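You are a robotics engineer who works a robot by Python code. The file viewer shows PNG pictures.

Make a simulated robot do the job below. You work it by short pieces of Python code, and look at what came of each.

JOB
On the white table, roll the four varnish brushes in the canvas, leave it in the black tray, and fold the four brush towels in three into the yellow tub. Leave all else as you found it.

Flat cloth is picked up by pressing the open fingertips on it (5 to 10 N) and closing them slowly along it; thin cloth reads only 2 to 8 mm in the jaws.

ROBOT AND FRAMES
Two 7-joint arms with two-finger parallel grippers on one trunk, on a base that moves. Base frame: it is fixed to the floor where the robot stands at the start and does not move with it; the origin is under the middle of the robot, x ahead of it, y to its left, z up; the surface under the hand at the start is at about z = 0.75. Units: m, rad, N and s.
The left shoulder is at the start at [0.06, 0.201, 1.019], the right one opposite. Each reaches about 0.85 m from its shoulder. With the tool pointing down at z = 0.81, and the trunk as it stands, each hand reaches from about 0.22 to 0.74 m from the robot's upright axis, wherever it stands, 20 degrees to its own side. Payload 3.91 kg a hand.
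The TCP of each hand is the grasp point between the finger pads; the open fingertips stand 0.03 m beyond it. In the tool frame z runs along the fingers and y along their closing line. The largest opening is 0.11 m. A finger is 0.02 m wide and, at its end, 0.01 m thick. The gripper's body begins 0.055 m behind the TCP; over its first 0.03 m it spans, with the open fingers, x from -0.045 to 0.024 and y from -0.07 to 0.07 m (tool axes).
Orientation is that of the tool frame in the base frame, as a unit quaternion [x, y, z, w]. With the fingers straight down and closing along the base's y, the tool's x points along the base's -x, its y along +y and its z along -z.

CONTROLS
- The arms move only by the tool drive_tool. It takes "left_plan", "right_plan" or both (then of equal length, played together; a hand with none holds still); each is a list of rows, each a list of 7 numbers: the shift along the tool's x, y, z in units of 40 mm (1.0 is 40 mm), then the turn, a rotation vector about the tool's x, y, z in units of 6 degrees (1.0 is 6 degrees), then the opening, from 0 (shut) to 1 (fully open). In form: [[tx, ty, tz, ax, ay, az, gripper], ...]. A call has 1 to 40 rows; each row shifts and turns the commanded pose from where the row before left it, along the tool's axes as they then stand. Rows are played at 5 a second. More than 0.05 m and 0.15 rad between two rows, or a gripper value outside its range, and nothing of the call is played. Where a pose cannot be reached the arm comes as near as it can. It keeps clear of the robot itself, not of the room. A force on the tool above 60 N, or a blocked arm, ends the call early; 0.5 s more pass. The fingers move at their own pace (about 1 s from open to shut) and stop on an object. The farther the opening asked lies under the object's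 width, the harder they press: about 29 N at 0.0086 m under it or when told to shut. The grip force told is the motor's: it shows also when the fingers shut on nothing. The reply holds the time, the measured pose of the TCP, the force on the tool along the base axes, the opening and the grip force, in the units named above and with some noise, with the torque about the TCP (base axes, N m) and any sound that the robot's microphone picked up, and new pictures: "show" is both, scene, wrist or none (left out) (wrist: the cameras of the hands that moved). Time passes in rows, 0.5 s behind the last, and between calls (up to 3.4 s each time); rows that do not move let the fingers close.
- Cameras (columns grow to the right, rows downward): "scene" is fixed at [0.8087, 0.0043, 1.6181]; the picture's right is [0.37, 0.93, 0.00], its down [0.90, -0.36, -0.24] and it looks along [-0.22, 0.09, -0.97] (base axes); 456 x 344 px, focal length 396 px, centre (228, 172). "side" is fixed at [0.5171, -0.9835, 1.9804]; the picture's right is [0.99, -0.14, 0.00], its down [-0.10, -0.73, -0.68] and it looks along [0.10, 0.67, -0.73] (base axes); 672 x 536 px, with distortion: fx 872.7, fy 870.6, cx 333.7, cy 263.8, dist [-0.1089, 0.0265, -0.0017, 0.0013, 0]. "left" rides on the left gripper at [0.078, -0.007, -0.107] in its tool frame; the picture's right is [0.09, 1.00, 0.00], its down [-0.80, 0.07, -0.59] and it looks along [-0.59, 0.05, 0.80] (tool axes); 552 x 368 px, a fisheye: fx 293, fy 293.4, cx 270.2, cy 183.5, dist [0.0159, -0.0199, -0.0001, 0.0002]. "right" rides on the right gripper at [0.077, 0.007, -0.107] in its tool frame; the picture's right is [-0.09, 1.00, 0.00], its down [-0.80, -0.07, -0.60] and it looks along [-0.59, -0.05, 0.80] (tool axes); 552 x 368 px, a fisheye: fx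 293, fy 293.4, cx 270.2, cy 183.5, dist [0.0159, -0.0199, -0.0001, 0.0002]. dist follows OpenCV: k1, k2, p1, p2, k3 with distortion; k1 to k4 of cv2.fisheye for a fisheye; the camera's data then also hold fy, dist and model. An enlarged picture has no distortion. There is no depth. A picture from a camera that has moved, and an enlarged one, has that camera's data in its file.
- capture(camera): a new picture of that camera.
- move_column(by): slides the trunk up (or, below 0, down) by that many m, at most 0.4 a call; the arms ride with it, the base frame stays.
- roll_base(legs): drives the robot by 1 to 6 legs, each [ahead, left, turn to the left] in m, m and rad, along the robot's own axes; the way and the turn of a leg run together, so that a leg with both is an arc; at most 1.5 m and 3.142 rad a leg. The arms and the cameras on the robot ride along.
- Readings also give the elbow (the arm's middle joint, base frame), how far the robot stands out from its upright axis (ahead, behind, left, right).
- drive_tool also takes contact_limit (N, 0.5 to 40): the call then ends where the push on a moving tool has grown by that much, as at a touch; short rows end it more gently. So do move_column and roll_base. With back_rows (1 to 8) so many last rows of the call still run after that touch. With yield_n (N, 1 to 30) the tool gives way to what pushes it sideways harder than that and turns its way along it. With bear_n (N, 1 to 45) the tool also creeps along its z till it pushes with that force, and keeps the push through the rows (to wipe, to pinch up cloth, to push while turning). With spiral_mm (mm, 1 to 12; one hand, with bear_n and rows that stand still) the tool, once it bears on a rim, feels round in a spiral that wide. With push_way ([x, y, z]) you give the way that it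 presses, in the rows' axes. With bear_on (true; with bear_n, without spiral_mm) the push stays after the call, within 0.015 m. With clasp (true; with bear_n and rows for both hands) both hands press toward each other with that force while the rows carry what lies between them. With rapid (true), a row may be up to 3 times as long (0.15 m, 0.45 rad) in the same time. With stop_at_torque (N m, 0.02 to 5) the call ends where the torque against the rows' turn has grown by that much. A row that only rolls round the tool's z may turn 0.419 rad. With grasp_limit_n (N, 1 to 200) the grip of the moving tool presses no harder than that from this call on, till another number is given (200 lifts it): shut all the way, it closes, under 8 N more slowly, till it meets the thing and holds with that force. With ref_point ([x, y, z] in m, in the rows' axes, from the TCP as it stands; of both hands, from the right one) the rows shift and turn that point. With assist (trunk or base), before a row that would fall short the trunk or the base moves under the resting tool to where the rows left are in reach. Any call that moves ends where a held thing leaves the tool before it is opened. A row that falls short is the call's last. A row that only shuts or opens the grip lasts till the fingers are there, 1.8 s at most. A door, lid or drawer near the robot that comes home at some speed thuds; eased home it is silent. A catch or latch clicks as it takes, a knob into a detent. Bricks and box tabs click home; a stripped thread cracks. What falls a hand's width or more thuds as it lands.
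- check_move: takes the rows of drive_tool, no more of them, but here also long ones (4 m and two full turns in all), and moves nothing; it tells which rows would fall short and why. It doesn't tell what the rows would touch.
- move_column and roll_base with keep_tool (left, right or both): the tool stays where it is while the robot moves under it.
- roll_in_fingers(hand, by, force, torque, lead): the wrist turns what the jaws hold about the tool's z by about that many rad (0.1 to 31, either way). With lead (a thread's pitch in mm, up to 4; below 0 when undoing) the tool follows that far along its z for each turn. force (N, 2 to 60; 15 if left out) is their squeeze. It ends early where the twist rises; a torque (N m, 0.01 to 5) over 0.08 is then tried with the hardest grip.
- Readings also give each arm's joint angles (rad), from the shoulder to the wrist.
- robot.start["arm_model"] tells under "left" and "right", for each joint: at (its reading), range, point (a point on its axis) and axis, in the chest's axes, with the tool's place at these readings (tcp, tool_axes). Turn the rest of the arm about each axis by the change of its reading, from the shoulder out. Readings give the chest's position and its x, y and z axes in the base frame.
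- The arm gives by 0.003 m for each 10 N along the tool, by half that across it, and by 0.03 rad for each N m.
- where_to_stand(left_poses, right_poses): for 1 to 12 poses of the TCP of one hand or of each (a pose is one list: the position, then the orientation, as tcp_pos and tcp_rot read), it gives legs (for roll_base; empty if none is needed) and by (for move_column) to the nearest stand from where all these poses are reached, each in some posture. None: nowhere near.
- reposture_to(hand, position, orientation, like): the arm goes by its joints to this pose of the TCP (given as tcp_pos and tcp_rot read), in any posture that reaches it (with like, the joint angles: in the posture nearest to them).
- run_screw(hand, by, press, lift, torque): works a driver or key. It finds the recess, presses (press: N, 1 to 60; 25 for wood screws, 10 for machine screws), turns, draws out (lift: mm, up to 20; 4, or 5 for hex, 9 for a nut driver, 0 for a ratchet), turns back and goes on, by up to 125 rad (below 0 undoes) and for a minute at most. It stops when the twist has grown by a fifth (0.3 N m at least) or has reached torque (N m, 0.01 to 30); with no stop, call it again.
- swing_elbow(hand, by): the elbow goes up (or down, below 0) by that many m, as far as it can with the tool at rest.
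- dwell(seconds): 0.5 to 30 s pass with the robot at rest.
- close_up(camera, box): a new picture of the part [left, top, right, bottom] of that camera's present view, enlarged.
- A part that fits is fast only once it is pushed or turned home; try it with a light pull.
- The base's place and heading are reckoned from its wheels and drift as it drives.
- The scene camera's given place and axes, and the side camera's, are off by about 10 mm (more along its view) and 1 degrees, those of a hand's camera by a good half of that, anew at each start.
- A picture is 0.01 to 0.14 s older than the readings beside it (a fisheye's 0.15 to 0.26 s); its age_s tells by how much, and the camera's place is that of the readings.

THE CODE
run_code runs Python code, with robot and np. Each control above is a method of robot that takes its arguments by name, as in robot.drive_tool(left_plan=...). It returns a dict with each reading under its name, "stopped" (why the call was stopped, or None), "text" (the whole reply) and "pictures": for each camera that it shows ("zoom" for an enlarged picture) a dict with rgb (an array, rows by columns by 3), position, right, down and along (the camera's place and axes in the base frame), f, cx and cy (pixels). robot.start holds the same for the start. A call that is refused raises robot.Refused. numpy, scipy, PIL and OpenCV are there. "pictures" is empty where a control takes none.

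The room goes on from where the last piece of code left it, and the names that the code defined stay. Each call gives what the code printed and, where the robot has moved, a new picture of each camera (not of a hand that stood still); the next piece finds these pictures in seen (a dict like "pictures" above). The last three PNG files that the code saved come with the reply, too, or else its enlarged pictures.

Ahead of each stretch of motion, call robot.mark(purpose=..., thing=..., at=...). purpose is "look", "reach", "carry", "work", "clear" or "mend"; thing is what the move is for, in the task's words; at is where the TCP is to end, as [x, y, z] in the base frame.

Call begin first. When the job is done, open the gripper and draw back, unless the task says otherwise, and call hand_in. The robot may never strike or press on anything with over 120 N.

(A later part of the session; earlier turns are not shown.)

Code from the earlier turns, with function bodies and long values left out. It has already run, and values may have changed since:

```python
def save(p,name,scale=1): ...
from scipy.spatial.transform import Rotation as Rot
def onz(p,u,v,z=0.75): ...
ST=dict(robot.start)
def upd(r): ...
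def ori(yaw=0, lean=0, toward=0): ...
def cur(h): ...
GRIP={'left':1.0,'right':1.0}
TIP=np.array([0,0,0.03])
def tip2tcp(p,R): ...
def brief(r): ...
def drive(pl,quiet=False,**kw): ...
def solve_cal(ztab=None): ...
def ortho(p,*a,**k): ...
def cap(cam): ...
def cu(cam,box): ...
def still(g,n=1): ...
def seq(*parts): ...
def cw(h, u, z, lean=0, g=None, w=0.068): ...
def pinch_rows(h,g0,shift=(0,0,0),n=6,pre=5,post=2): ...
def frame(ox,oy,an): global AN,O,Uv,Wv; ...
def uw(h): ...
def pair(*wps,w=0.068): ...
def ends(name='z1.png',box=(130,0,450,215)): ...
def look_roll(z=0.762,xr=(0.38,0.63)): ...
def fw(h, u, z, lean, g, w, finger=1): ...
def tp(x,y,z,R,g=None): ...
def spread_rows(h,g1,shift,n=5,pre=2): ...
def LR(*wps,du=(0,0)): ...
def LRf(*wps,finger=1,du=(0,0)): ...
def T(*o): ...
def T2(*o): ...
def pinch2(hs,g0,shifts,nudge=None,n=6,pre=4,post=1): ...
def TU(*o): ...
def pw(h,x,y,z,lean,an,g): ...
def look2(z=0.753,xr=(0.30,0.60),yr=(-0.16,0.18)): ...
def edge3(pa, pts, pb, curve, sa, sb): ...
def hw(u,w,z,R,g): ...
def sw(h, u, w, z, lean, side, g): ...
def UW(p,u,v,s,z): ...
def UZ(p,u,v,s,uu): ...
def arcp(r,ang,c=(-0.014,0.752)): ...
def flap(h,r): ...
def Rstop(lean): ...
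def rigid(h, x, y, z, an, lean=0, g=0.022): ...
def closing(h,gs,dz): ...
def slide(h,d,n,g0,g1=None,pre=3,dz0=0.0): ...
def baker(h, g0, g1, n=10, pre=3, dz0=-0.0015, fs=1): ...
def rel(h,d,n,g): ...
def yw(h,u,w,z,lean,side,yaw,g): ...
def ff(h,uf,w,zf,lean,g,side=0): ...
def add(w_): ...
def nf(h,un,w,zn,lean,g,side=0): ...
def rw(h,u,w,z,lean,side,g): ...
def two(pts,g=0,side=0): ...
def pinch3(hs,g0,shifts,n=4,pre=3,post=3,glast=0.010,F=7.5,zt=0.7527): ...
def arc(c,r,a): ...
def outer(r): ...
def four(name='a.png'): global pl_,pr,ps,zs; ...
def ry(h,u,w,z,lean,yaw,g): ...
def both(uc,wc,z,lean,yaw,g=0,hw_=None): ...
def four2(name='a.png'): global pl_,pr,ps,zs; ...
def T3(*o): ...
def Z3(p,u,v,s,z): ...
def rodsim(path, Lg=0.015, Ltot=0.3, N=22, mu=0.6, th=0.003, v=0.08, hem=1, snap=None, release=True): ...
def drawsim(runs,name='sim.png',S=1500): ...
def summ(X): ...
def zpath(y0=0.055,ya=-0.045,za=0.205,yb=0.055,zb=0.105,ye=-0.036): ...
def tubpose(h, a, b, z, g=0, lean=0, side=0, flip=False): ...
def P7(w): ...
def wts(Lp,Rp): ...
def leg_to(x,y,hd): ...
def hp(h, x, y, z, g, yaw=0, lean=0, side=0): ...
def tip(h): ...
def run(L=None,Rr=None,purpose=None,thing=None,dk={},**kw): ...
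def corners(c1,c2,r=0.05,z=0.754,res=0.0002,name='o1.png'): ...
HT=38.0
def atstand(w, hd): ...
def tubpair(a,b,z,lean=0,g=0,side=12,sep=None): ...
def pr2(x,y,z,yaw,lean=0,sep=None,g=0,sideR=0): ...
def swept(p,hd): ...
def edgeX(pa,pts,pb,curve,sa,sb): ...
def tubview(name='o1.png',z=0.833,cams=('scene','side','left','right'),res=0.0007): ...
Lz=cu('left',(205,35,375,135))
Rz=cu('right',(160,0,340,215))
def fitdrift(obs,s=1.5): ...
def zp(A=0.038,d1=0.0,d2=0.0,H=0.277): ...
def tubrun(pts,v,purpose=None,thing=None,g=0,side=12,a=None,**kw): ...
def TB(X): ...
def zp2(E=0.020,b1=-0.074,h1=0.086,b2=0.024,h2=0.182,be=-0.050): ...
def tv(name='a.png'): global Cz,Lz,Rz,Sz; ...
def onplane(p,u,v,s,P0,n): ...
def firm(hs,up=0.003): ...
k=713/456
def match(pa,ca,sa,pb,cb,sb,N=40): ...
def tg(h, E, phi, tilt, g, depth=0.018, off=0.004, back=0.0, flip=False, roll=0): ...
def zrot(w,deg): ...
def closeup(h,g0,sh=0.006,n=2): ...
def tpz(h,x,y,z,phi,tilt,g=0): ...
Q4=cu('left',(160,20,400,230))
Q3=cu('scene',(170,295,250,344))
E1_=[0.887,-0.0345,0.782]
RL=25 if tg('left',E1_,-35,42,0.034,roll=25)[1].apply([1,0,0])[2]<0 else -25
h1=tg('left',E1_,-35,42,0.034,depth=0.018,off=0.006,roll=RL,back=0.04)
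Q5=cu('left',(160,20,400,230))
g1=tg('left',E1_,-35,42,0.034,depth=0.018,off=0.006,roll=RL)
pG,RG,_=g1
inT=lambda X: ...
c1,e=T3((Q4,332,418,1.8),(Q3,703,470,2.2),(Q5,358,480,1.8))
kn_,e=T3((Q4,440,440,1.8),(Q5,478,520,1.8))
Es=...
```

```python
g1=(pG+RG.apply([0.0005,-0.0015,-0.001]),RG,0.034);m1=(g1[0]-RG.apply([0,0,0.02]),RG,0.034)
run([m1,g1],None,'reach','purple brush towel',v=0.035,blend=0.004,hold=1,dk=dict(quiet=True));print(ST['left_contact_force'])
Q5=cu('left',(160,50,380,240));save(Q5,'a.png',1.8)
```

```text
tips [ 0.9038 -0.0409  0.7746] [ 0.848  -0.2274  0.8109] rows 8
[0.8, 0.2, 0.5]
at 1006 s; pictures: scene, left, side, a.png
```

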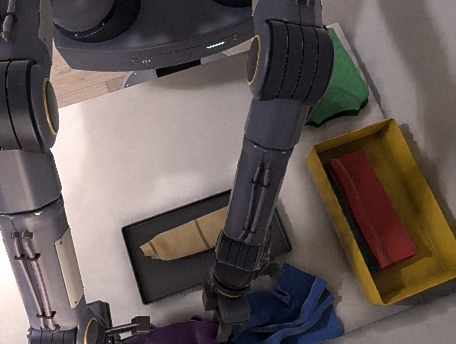

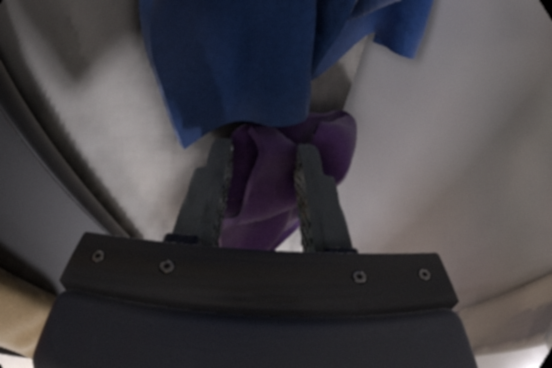

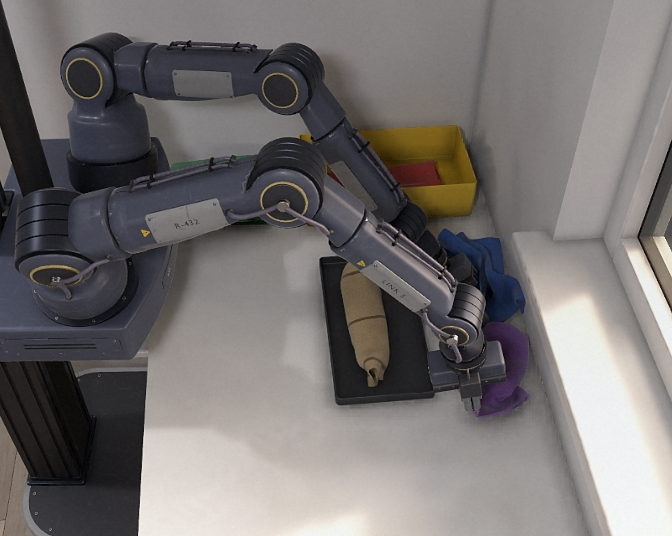

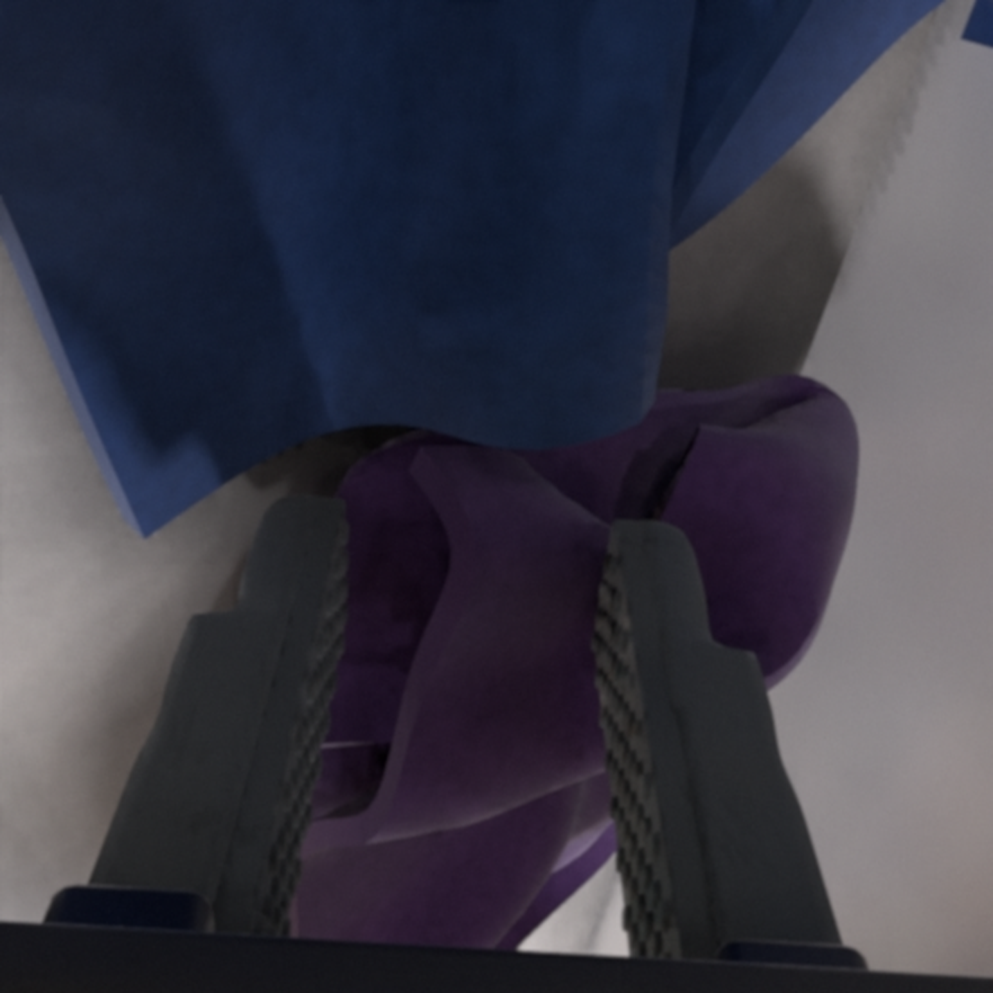

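```python
robot.mark(purpose='work',thing='purple brush towel',at=[float(x) for x in g1[0]+[0,0,0.008]])
rows=rel('left',[0.001,0,0.004],1,0.028)+rel('left',[0.001,0,0.003],1,0.021)+rel('left',[0,0,0.001],1,0.014)+still(0,4)
drive(dict(left_plan=rows),quiet=True);GRIP['left']=0;print(tip('left'),ST['left_finger_gap'],ST['left_finger_force'])
print(firm(['left'],0.0))
Q5=cu('left',(190,70,350,220));save(Q5,'a.png',1.8)
```

```text
[ 0.9056 -0.0415  0.7832] 0.0028 29.3
True
at 1008 s; pictures: scene, left, side, a.png
```

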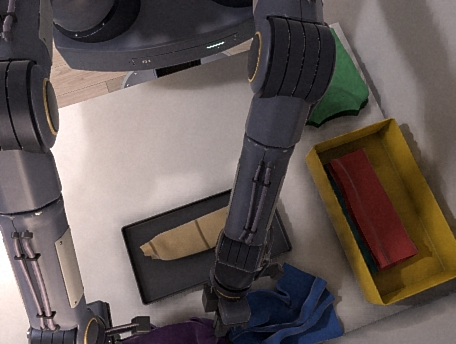

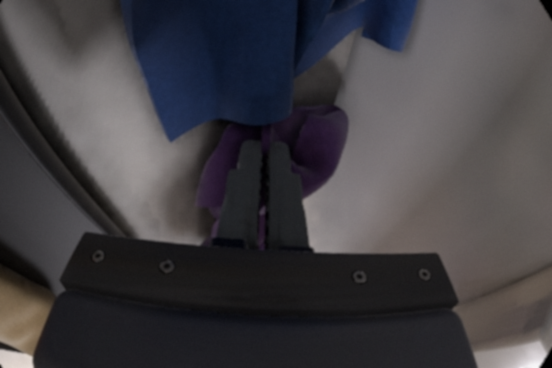

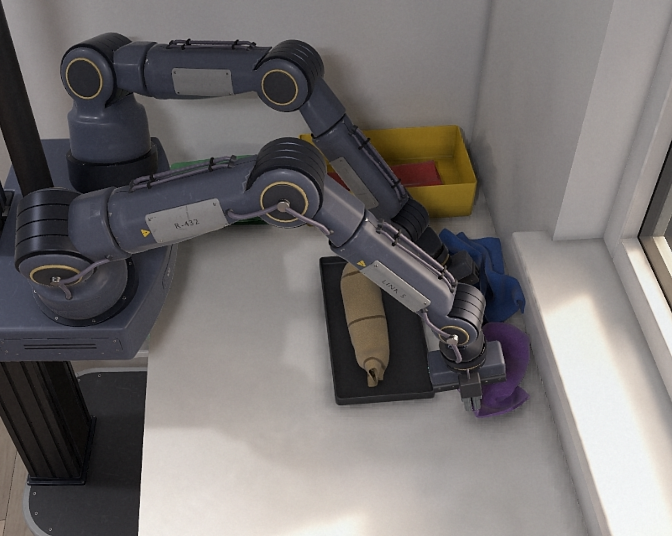

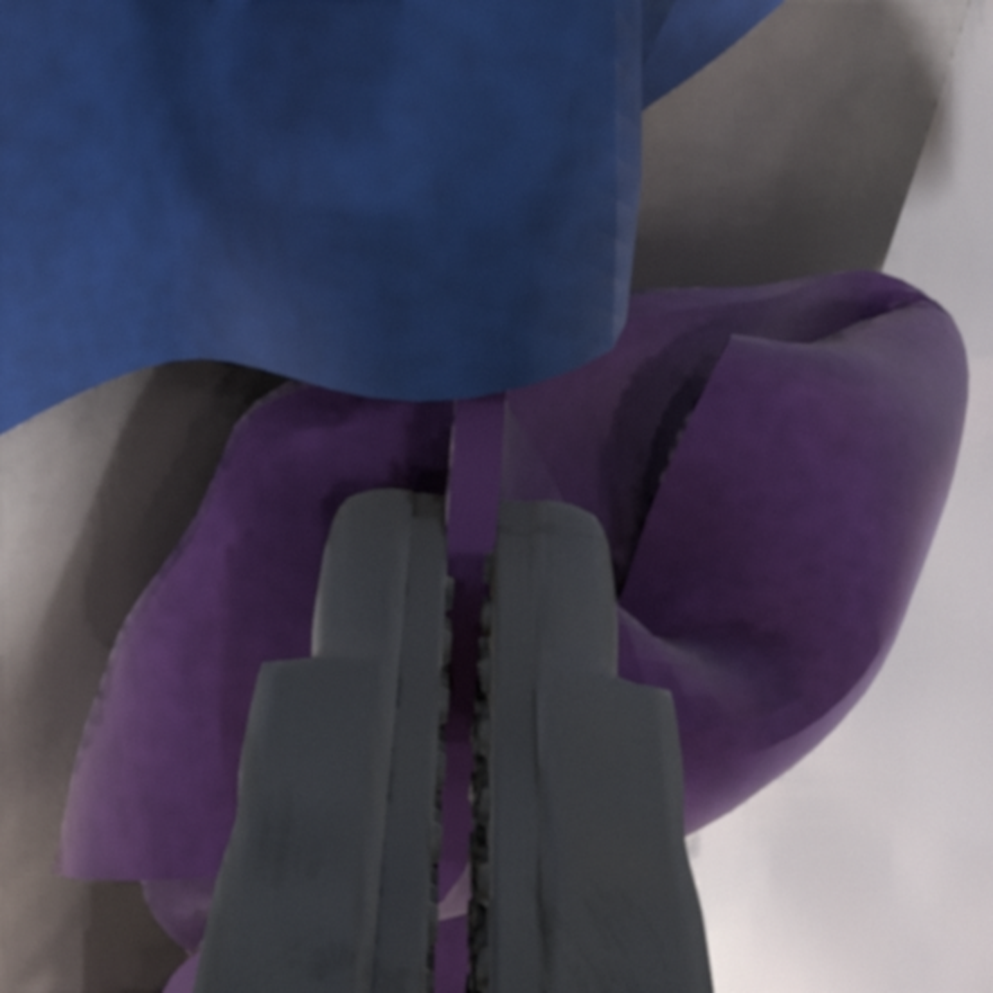

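```python
Lw=[tpz('left',0.892,-0.036,0.83,-22,38),tpz('left',0.872,-0.032,0.90,-10,33),tpz('left',0.858,-0.030,1.0,-5,33)]
Rw=[tpz('right',0.848,-0.229,0.84,-185,-16),tpz('right',0.845,-0.233,0.90,-185,-22),tpz('right',0.842,-0.238,1.0,-185,-28)]
run(Lw,Rw,'carry','purple brush towel',v=[0.07,0.1,0.1],w=0.4,blend=0.02,hold=3)
print(ST['left_mean force'],ST['right_mean force'],np.linalg.norm(tip('left')-tip('right')))
save(cu('side',(400,170,560,430)),'a.png',1.5)
```

```text
t=1011.9 stopped=None
 left p=[0.8413, -0.0288, 1.0246] F=[0.9, 0.0, 0.1] gap=0.0026 gf=28.6 j=[-0.82, 1.16, -0.54, 1.16, -0.21, 0.59, -0.85]
 right p=[0.8275, -0.2373, 1.0266] F=[-0.4, -0.1, -0.3] gap=0.0024 gf=29.5 j=[-0.24, 0.79, -0.59, 1.39, 0.28, 0.52, 1.19]
 base [0.2142, 0.1091, -0.102] chest z 1.137
 left joints allow a turn about the tool's z of: [2.618, -4.538] | right joints allow a turn about the tool's z of: [2.269, -5.061]
tips [ 0.8577 -0.0302  0.9995] [ 0.8415 -0.2387  1.0001] rows 17
[0.93, 0.13, 0.07] [-0.49, -0.08, -0.18] 0.20912926624458852
at 1012 s; pictures: scene, right, left, side, a.png
```

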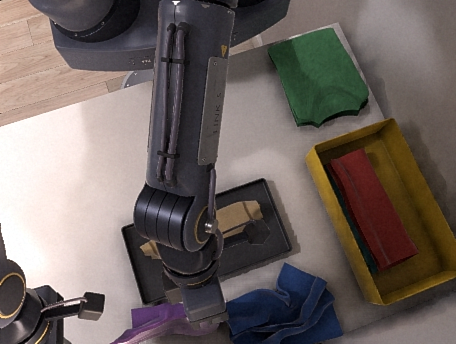

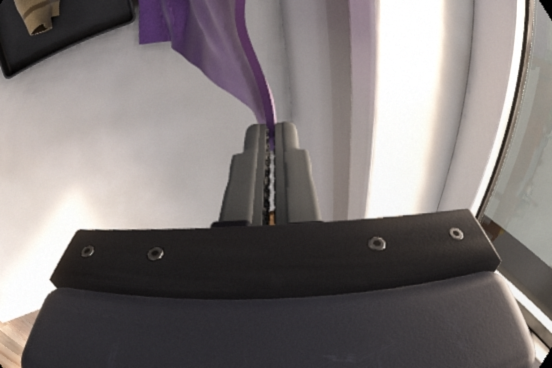

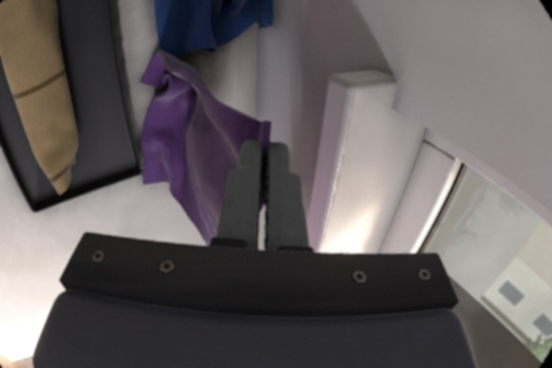

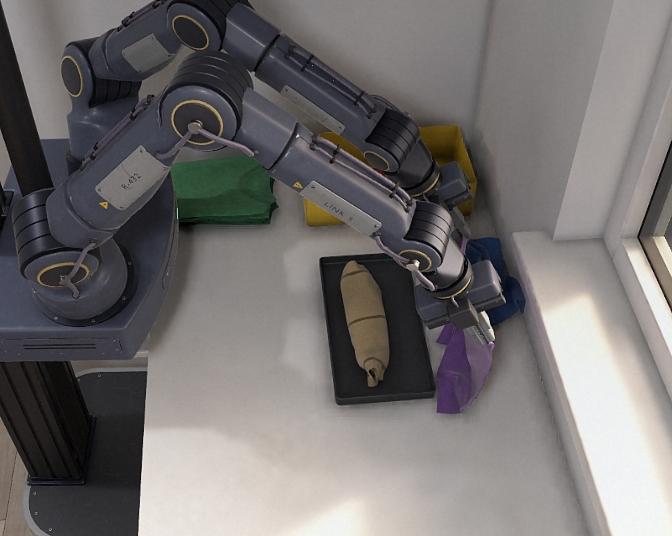

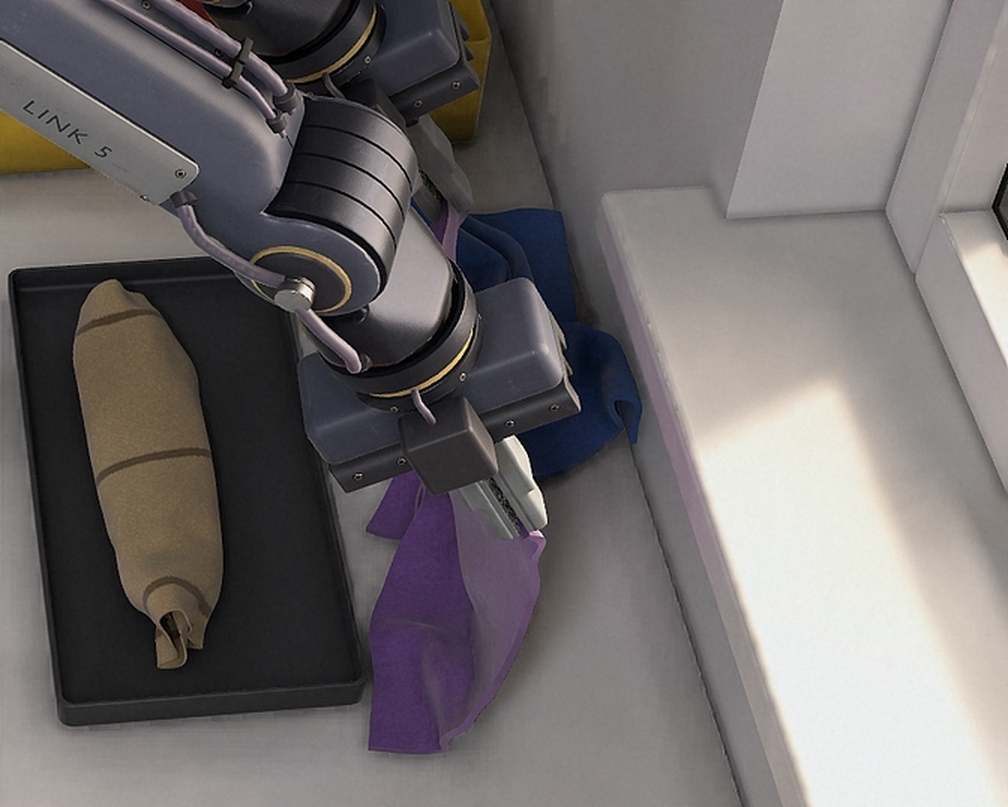

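```python
FLIP=True;SEP=0.217
def tubpair(a,b,z,lean=0,g=0,side=12,sep=None):
    s=(sep or SEP)/2
    return tubpose('left',a-s,b,z,g,lean,0),tubpose('right',a+s,b,z,g,lean,side,FLIP)
cL,cR=[atstand(w,HT) for w in tubpair(-0.09,-0.04,1.145,0)]
def pairT(x,y,z,yaw,tl,tr,sep,sideR=0):
    s=sep/2;a=np.radians(yaw)
    L=tpz('left',x-np.sin(a)*s,y+np.cos(a)*s,z,yaw,tl)
    R=Rot.from_euler('z',yaw,degrees=True)*Rot.from_rotvec([0,np.radians(-tr),0])*Rot.from_rotvec([np.radians(-sideR),0,0])*ori(-90)
    return L,(tip2tcp([x+np.sin(a)*s,y-np.cos(a)*s,z],R),R,0)
W=[pairT(0.84,-0.134,1.075,-4,33,30,0.212),pairT(0.80,-0.125,1.13,8,25,22,0.215,3),(cL,cR)]
print((cur('right')[1].inv()*W[0][1][1]).magnitude(),(W[1][1][1].inv()*cR[1]).magnitude())
run([w[0] for w in W],[w[1] for w in W],'carry','purple brush towel',v=[0.1,0.1,0.1],w=0.35,blend=0.025,hold=3)
print(ST['left_mean force'],ST['right_mean force'],np.linalg.norm(tip('left')-tip('right')))
save(cu('side',(290,130,500,420)),'a.png',1.6);save(cu('scene',(0,140,260,344)),'b.png',2.2)
```

```text
0.04253277521442156 0.7325568649001964
t=1017.1 stopped=None
 left p=[0.6519, -0.0108, 1.1761] F=[0.7, -0.1, -0.3] gap=0.0026 gf=28.9 j=[-1.05, 0.81, -0.61, 1.21, 0.13, 1.42, -0.15]
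 right p=[0.7984, -0.1608, 1.1748] F=[-0.5, -0.1, -0.1] gap=0.0024 gf=29.4 j=[-0.48, 0.74, -0.6, 1.02, -0.09, 1.31, 0.72]
 base [0.2142, 0.1091, -0.102] chest z 1.137
 left joints allow a turn about the tool's z of: [3.142, -3.665] | right joints allow a turn about the tool's z of: [2.443, -4.014]
tips [ 0.6519 -0.0108  1.1461] [ 0.8028 -0.1651  1.1454] rows 23
[0.74, -0.06, -0.16] [-0.44, -0.1, -0.02] 0.21582351586423565
at 1018 s; pictures: scene, right, left, side, a.png, b.png
```

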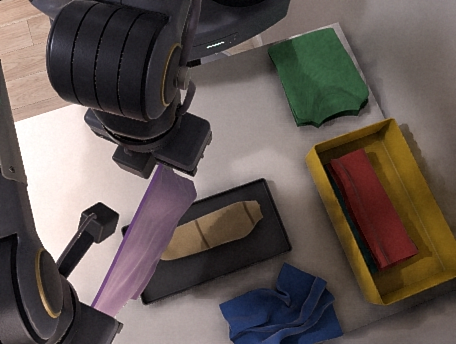

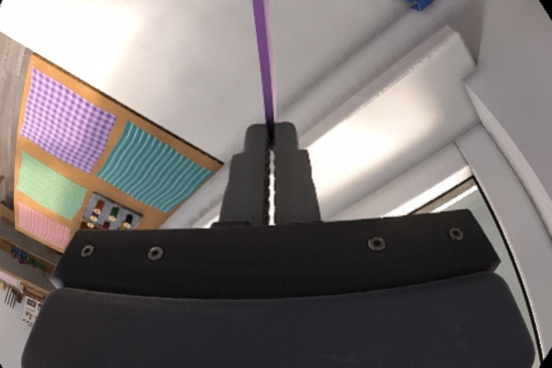

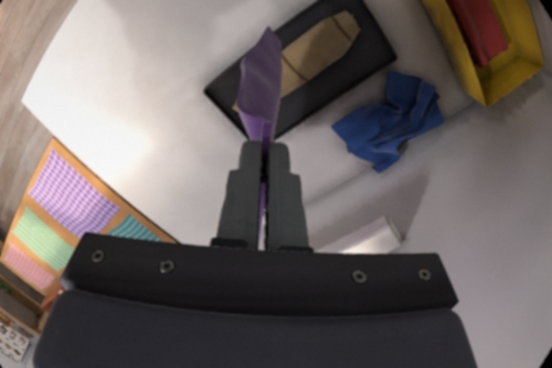

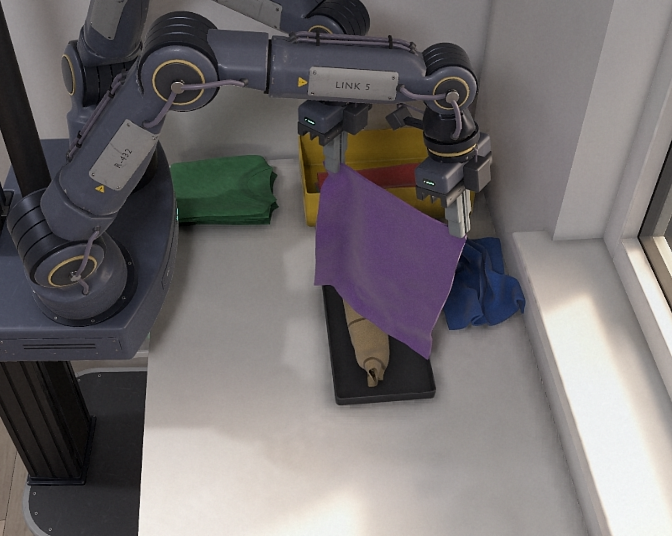

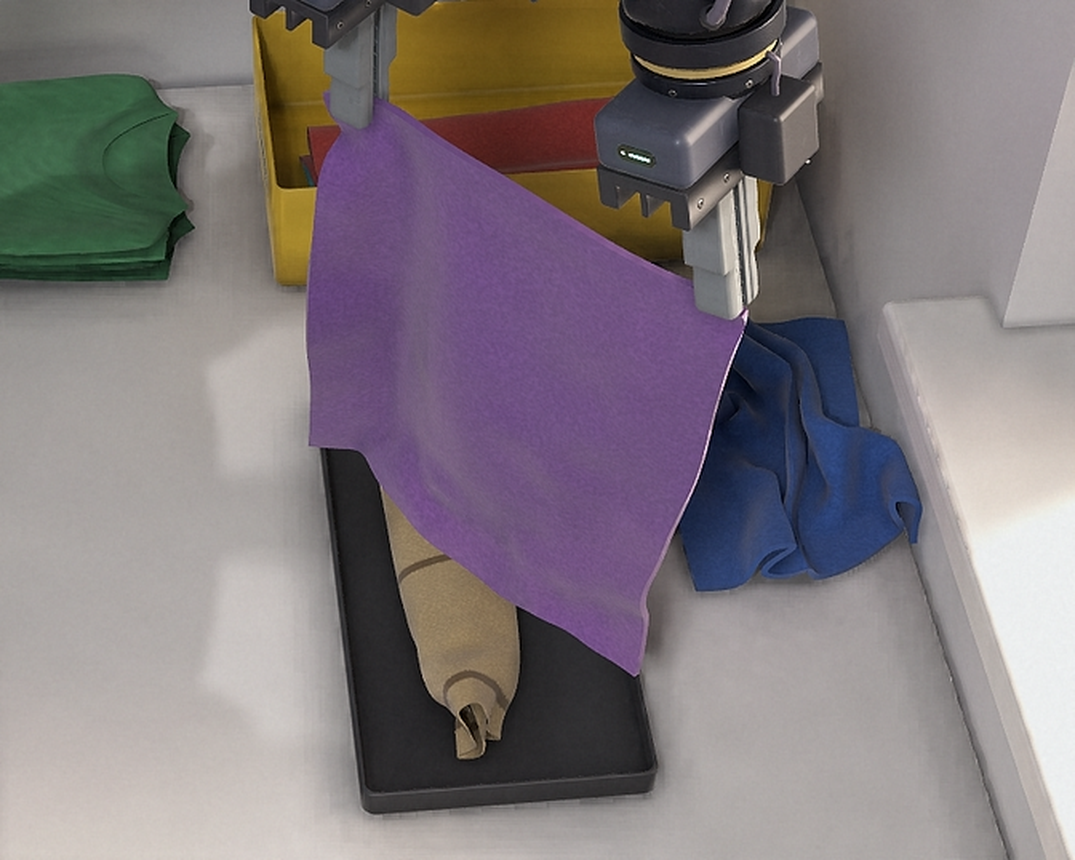

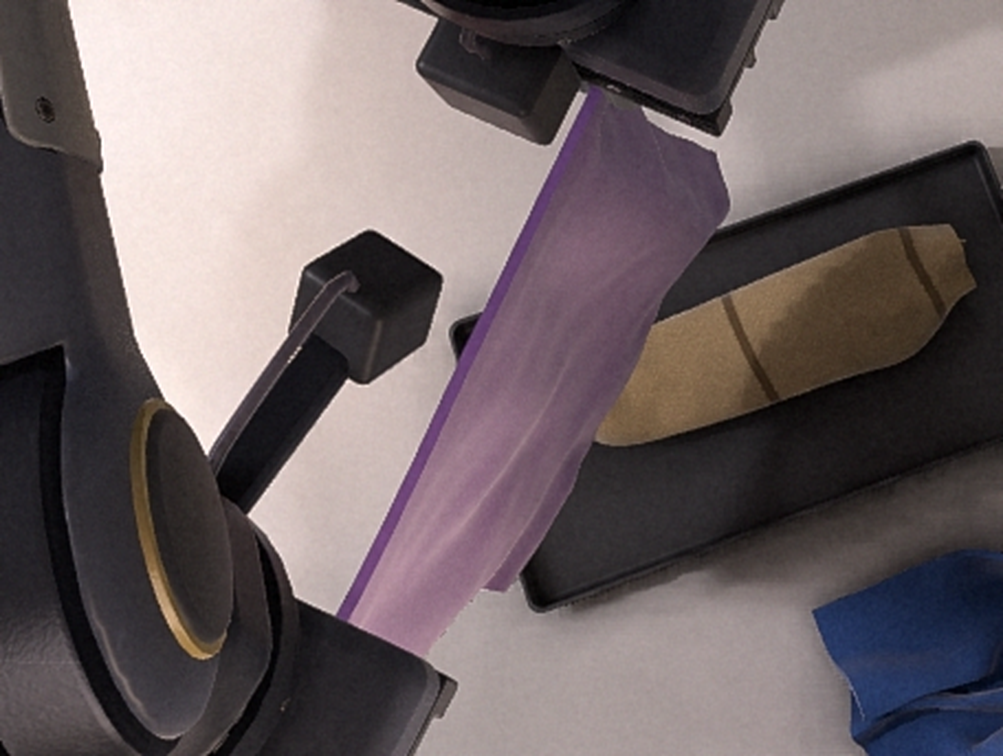

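```python
A=cu('side',(290,130,500,420));B=cu('scene',(0,140,260,344));Lq=cu('left',(200,10,340,150))
save(Lq,'a.png',1.6)
LB,e=T3((A,309,444,1.6),(B,716,152,2.2));print('LB',LB,e)
RB,e=T3((A,637,675,1.6),(B,503,591,2.2));print('RB',RB,e)
E=edgeX(A,[(335,449),(360,451),(380,482),(420,530),(470,565),(530,605),(590,643)],B,[(716,152),(729,205),(700,250),(665,295),(635,360),(590,440),(575,485),(530,555),(503,591)],1.6,2.2)
tl,tr=tip('left'),tip('right');d=(tr-tl);d[2]=0;d/=np.linalg.norm(d);nn=np.array([-d[1],d[0],0])
for X in [LB,*E,RB]: print(np.round([(X-tl)@d,(X-tl)@nn,tl[2]-X[2]],4))
```

```text
LB [0.6281 0.0136 0.8741] [2.7, 2.2]
RB [ 0.7897 -0.161   0.8521] [0.7, 0.5]
[0.6453 0.0119 0.868 ] [0.2, 0.2]
[0.6591 0.0041 0.8727] [0.1, 0.1]
[ 0.6686 -0.0114  0.8617] [0.1, 0.1]
[ 0.6875 -0.0421  0.8517] [0.1, 0.0]
[ 0.7124 -0.0688  0.8482] [0.1, 0.1]
[ 0.7412 -0.1013  0.8473] [0.1, 0.1]
[ 0.7694 -0.1318  0.8468] [0.2, 0.2]
[-0.0341  0.      0.272 ]
[-0.0209  0.0111  0.2781]
[-0.0056  0.0156  0.2734]
[0.0121 0.0115 0.2844]
[0.0473 0.0036 0.2944]
[0.0838 0.0027 0.2979]
[0.1271 0.0006 0.2988]
[ 0.1687 -0.0006  0.2993]
[ 0.2037 -0.0065  0.294 ]
at 1019 s; pictures: a.png
```

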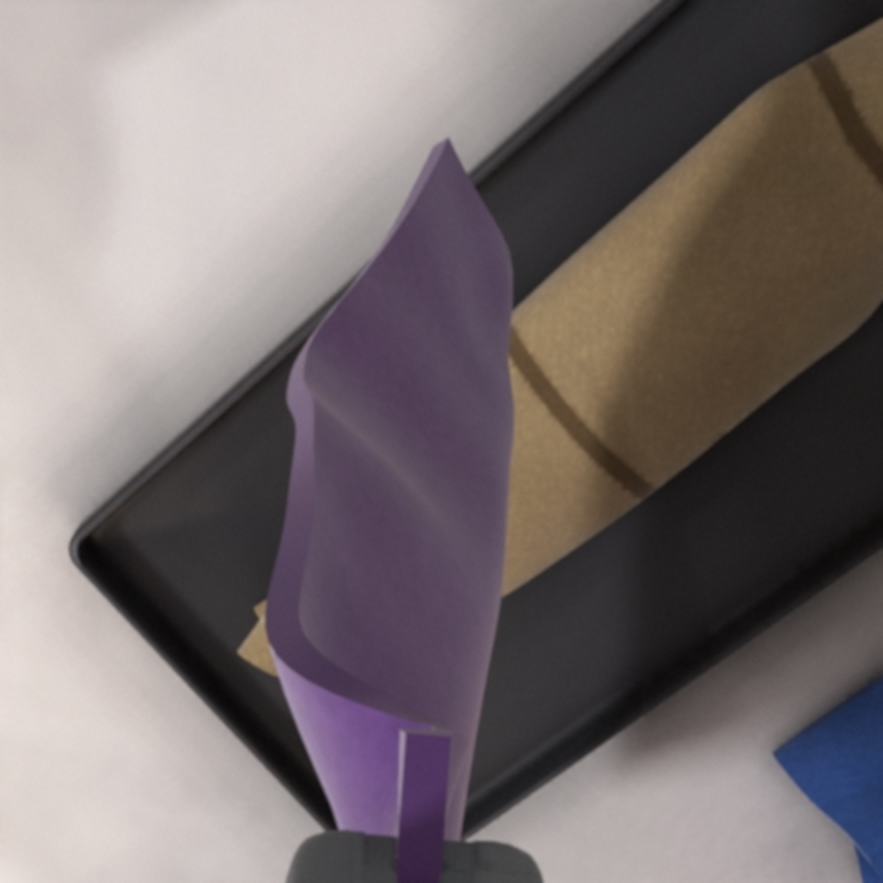

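```python
robot.mark(purpose='carry',thing='purple brush towel',at=[0.612,0.325,1.175])
r=upd(robot.roll_base(legs=[[0,0,float(np.radians(HT)-ST['robot x, y, heading'][2])]]));brief(r);print(tip('left'),tip('right'),ST['right_elbow'])
DRIFT=np.array([0.003,-0.004,0]);tv()
```

```text
t=1021.4 stopped=None
 left p=[0.6119, 0.3297, 1.1761] F=[0.5, 0.0, 0.0] gap=0.0026 gf=28.8 j=[-1.05, 0.81, -0.6, 1.21, 0.13, 1.42, -0.16]
 right p=[0.8216, 0.3242, 1.1748] F=[0.0, -0.1, -0.3] gap=0.0024 gf=29.1 j=[-0.48, 0.74, -0.6, 1.02, -0.09, 1.31, 0.72]
 base [0.2122, 0.1096, 0.671] chest z 1.137
[0.6119 0.3297 1.1461] [0.8278 0.3242 1.1454] [0.535, 0.128, 1.407]
at 1022 s; pictures: scene, right, left, side, a.png
```

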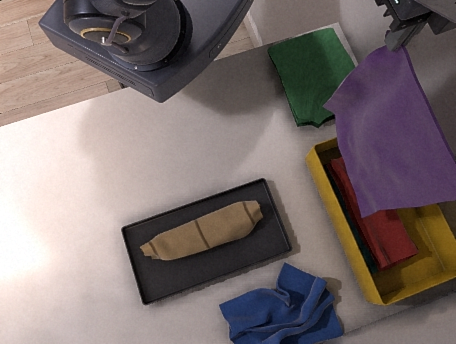

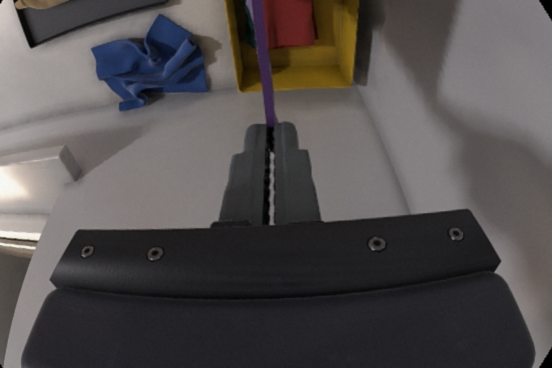

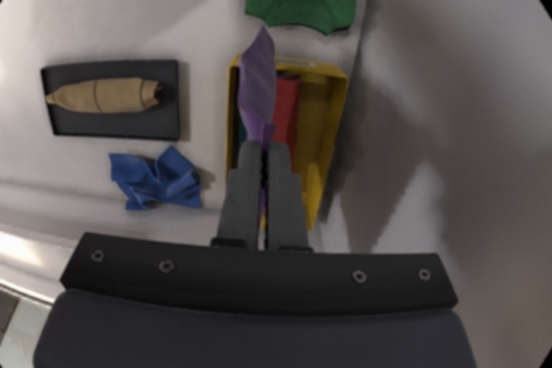

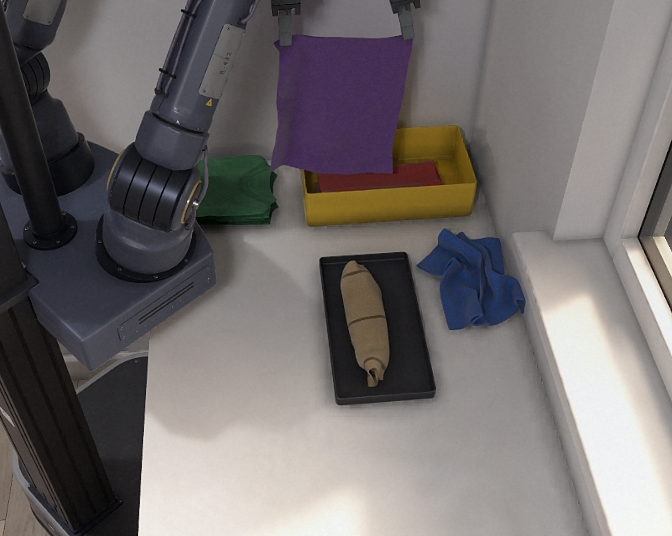

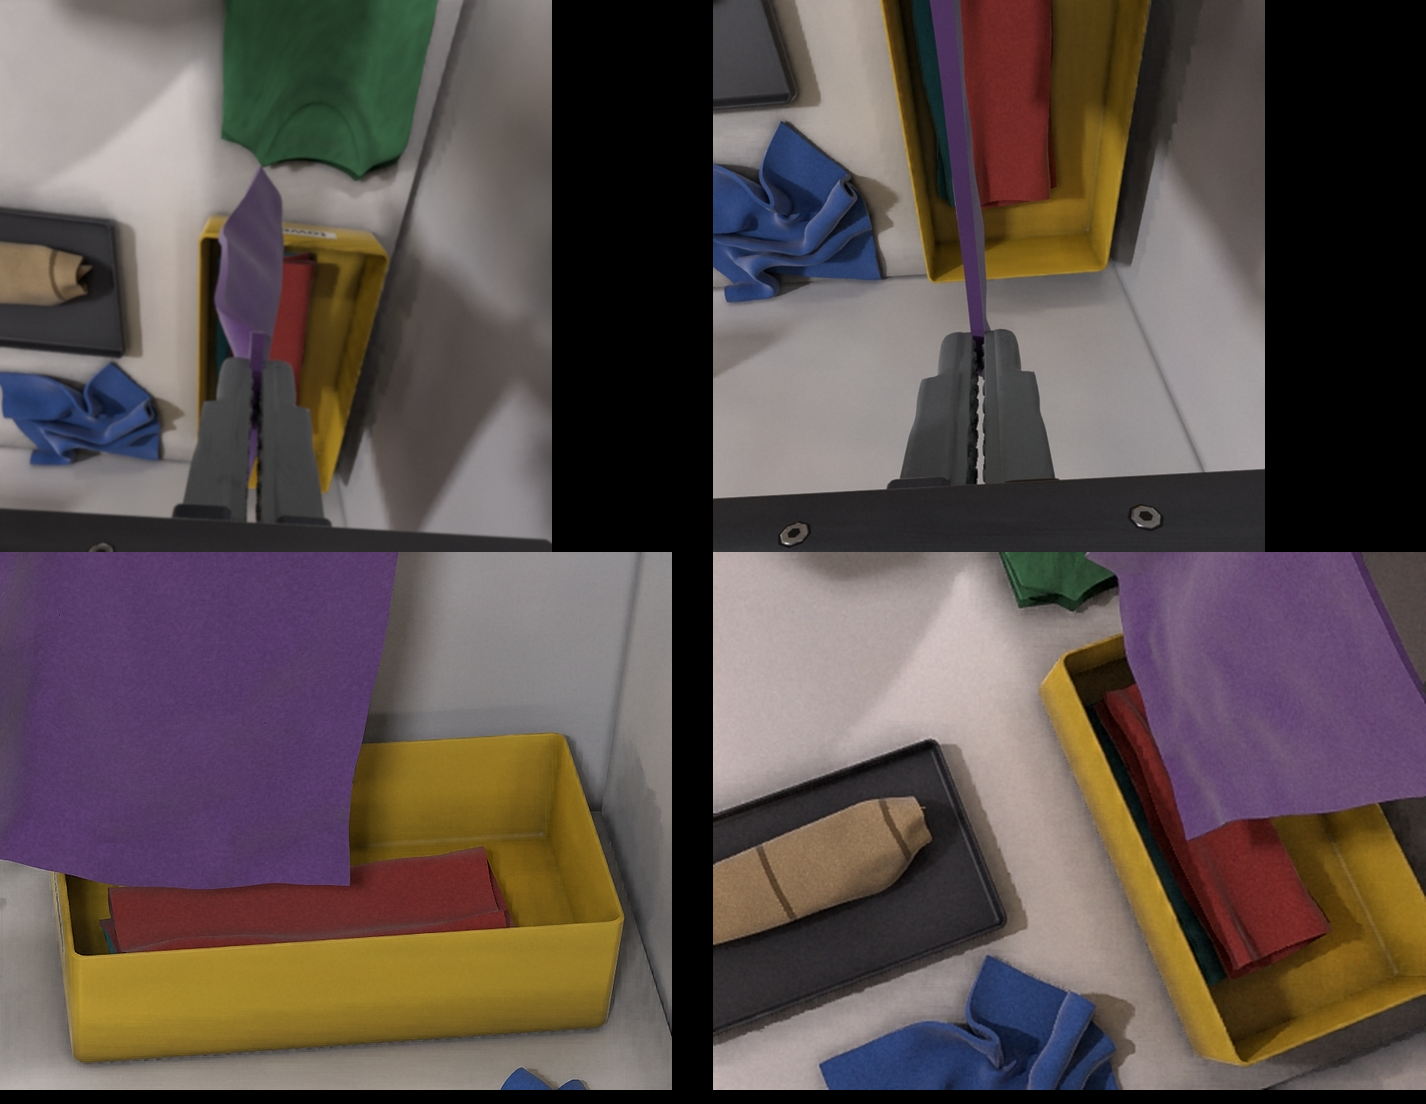

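```python
print('nr',TB(onz(Lz,199,236,0.836)),'nl',TB(onz(Lz,389,257,0.836)),'fr',TB(onz(Rz,929-713,283,0.836)),'fl',TB(onz(Rz,1108-713,270,0.836)))
x,e=T3((Sz,484,848-552,1),(Cz,1329-713,930-552,k),(Rz,1049-713,200,1));print('red far fold2',TB(x),e)
x,e=T3((Sz,108,891-552,1),(Lz,312,262,1));print('red near fold2',TB(x),e)
x,e=T3((Sz,502,912-552,1),(Cz,1258-713,961-552,k));print('red far hump',TB(x),e)
x,e=T3((Sz,510,925-552,1),(Cz,1229-713,977-552,k));print('red far fold1',TB(x),e)
```

```text
nr [-0.1705 -0.0947  0.836 ] nl [-0.1678  0.0939  0.836 ] fr [ 0.1657 -0.0947  0.836 ] fl [0.168  0.0969 0.836 ]
red far fold2 [0.1079 0.0361 0.7891] [2.7, 3.3, 2.4]
red near fold2 [-0.1395  0.0255  0.7836] [2.5, 1.6]
red far hump [ 0.1068 -0.0328  0.7943] [1.4, 0.8]
red far fold1 [ 0.1058 -0.066   0.8123] [1.7, 0.9]
at 1022 s; pictures: none, as the robot has not moved
```

```python
DZL=-0.013;SIDEL=-9;SEP=0.2165;AA=-0.0125;ZS=0.785;H=0.296
def tubpair(a,b,z,lean=0,g=0,side=12,sep=None):
    s=(sep or SEP)/2
    return tubpose('left',a-s,b,z+DZL,g,lean,SIDEL),tubpose('right',a+s,b,z,g,lean,side,FLIP)
W=[tubpair(-0.035,-0.05,1.15,0,side=10),tubpair(AA,-0.060,1.14,0,side=10),tubpair(AA,-0.064,ZS+H+0.022,0,side=10)]
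run([w[0] for w in W],[w[1] for w in W],'carry','purple brush towel',v=[0.08,0.06,0.06],w=0.3,blend=0.015,hold=4,dk=dict(quiet=True))
print(ST['left_mean force'],ST['right_mean force'])
tv();save(cu('side',(285,20,490,235)),'b.png',1.5)
```

```text
tips [0.6858 0.3011 1.0931] [0.905  0.2943 1.1025] rows 14
[0.73, 0.17, 0.0] [-0.54, -0.03, -0.16]
at 1028 s; pictures: scene, right, left, side, a.png, b.png
```

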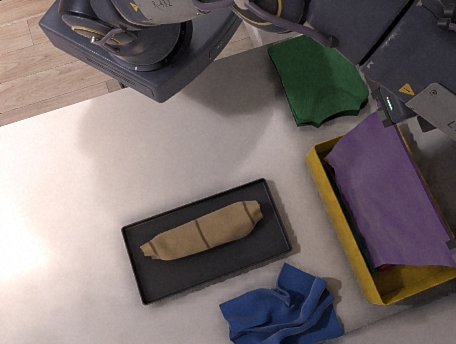

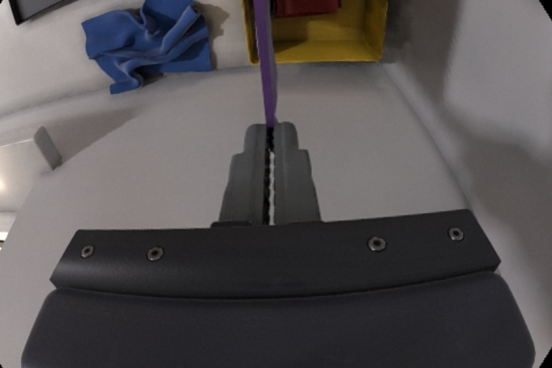

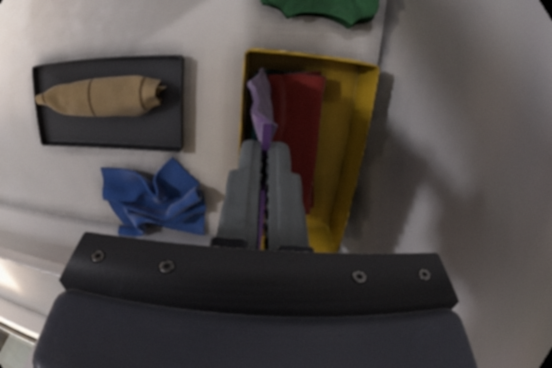

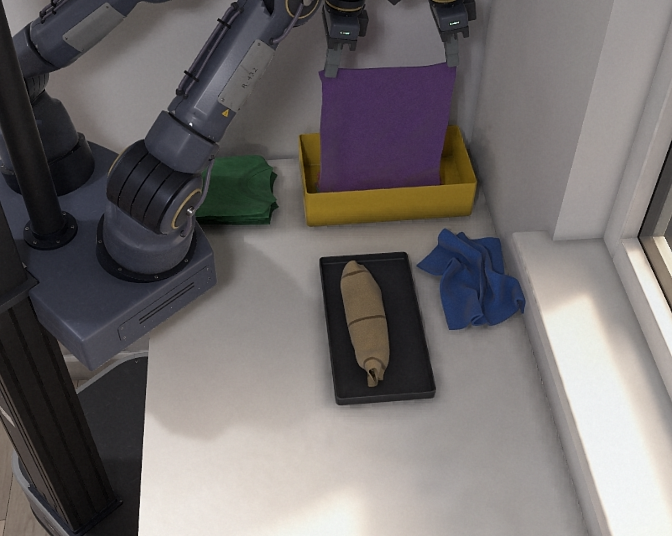

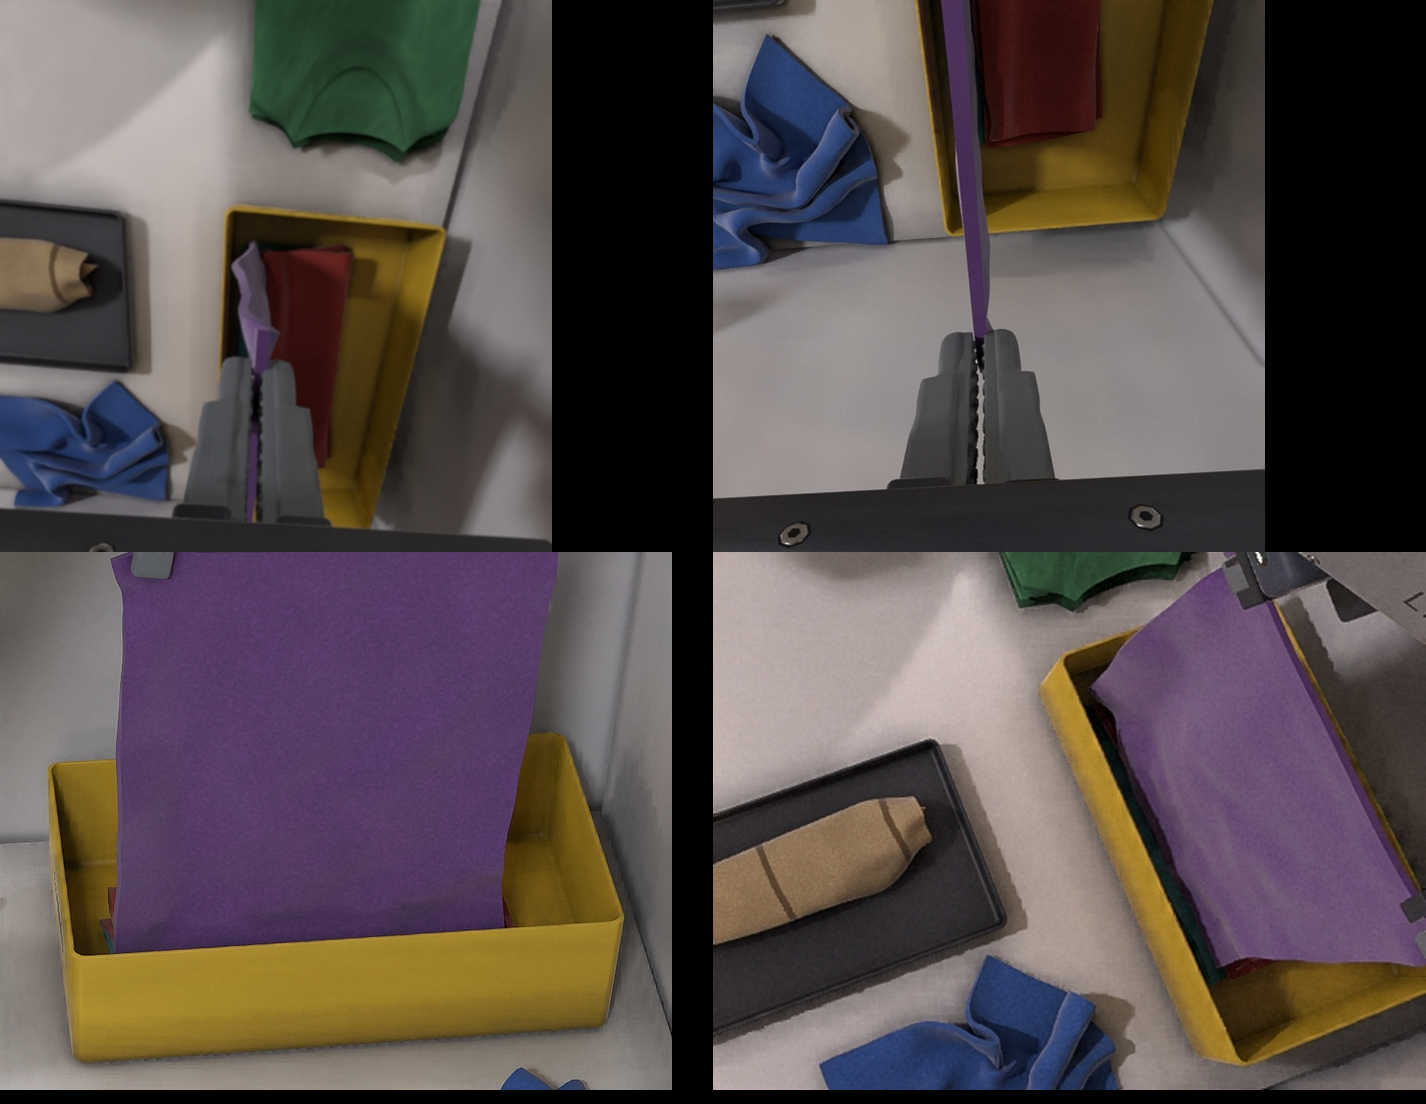

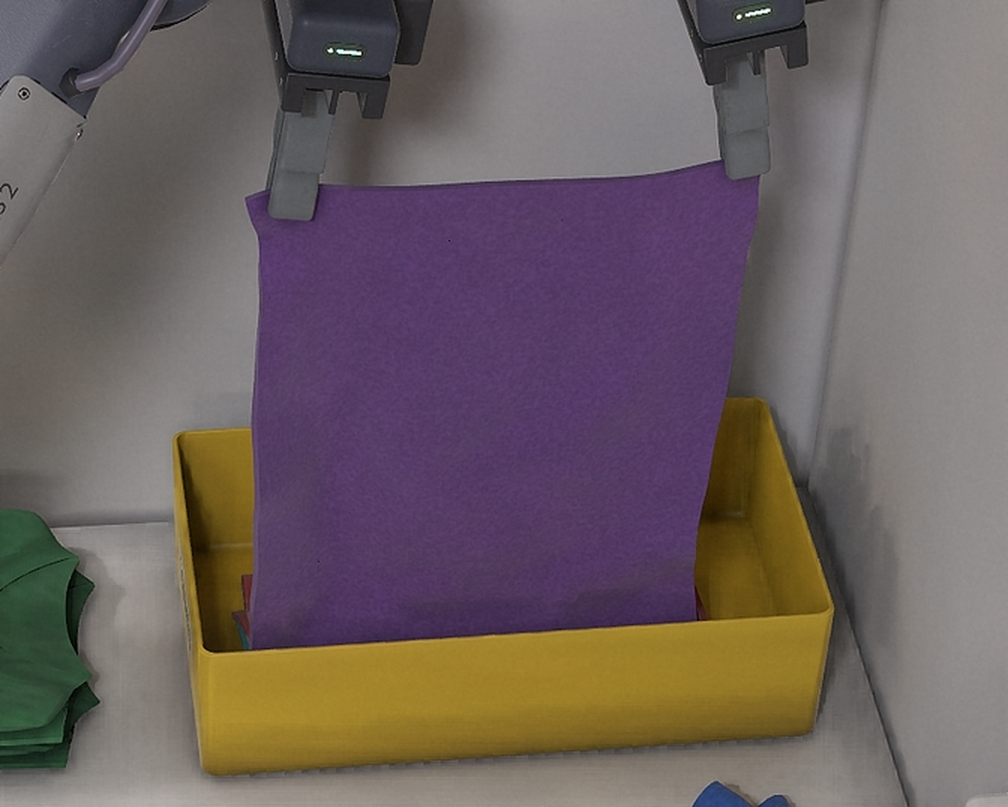

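```python
x,e=T3((Lz,254,241,1),(Cz,1092-713,686-552,k));print('near',TB(x),e)
for z in(0.803,0.81): print(z,[TB(onz(Cz,(u-713)/k,(v-552)/k,z)).tolist() for u,v in[(1092,686),(1112,712),(1125,760),(1160,830),(1190,895),(1221,965)]])
```

```text
near [-0.1463 -0.068   0.8033] [0.3, 0.2]
0.803 [[-0.1461, -0.0676, 0.803], [-0.1197, -0.0611, 0.803], [-0.0786, -0.0678, 0.803], [-0.0158, -0.065, 0.803], [0.0399, -0.0644, 0.803], [0.0976, -0.0647, 0.803]]
0.81 [[-0.1448, -0.0701, 0.81], [-0.1186, -0.0636, 0.81], [-0.0778, -0.0703, 0.81], [-0.0156, -0.0675, 0.81], [0.0396, -0.0669, 0.81], [0.0968, -0.0672, 0.81]]
at 1028 s; pictures: none, as the robot has not moved
```

```python
H=0.298;E=-0.064;AA=-0.010
tubrun([(E+0.001,ZS+H-0.001,0),(E+0.024,ZS+H-0.009,2),(E+0.055,ZS+H-0.033,5),(E+0.090,ZS+H-0.071,8)],[0.05,0.06,0.07,0.07],'work','purple brush towel',side=10,blend=0.008,hold=2)
tv()
```

```text
t=1031.3 stopped=None
 left p=[0.6984, 0.3852, 1.0281] F=[0.4, 0.1, 0.1] gap=0.0026 gf=28.8 j=[-0.8, 1.3, -0.57, 0.77, 0.09, 1.47, -0.17]
 right p=[0.9054, 0.3803, 1.0411] F=[-0.3, -0.1, 0.2] gap=0.0024 gf=28.4 j=[-0.18, 1.1, -0.47, 0.69, 0.07, 1.17, 0.66]
 base [0.2122, 0.1096, 0.671] chest z 1.137
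 left joints allow a turn about the tool's z of: [3.142, -3.491] | right joints allow a turn about the tool's z of: [2.094, -3.84]
tips [0.6937 0.3894 0.9988] [0.9107 0.3841 1.0118] rows 14
at 1031 s; pictures: scene, right, left, side, a.png
```

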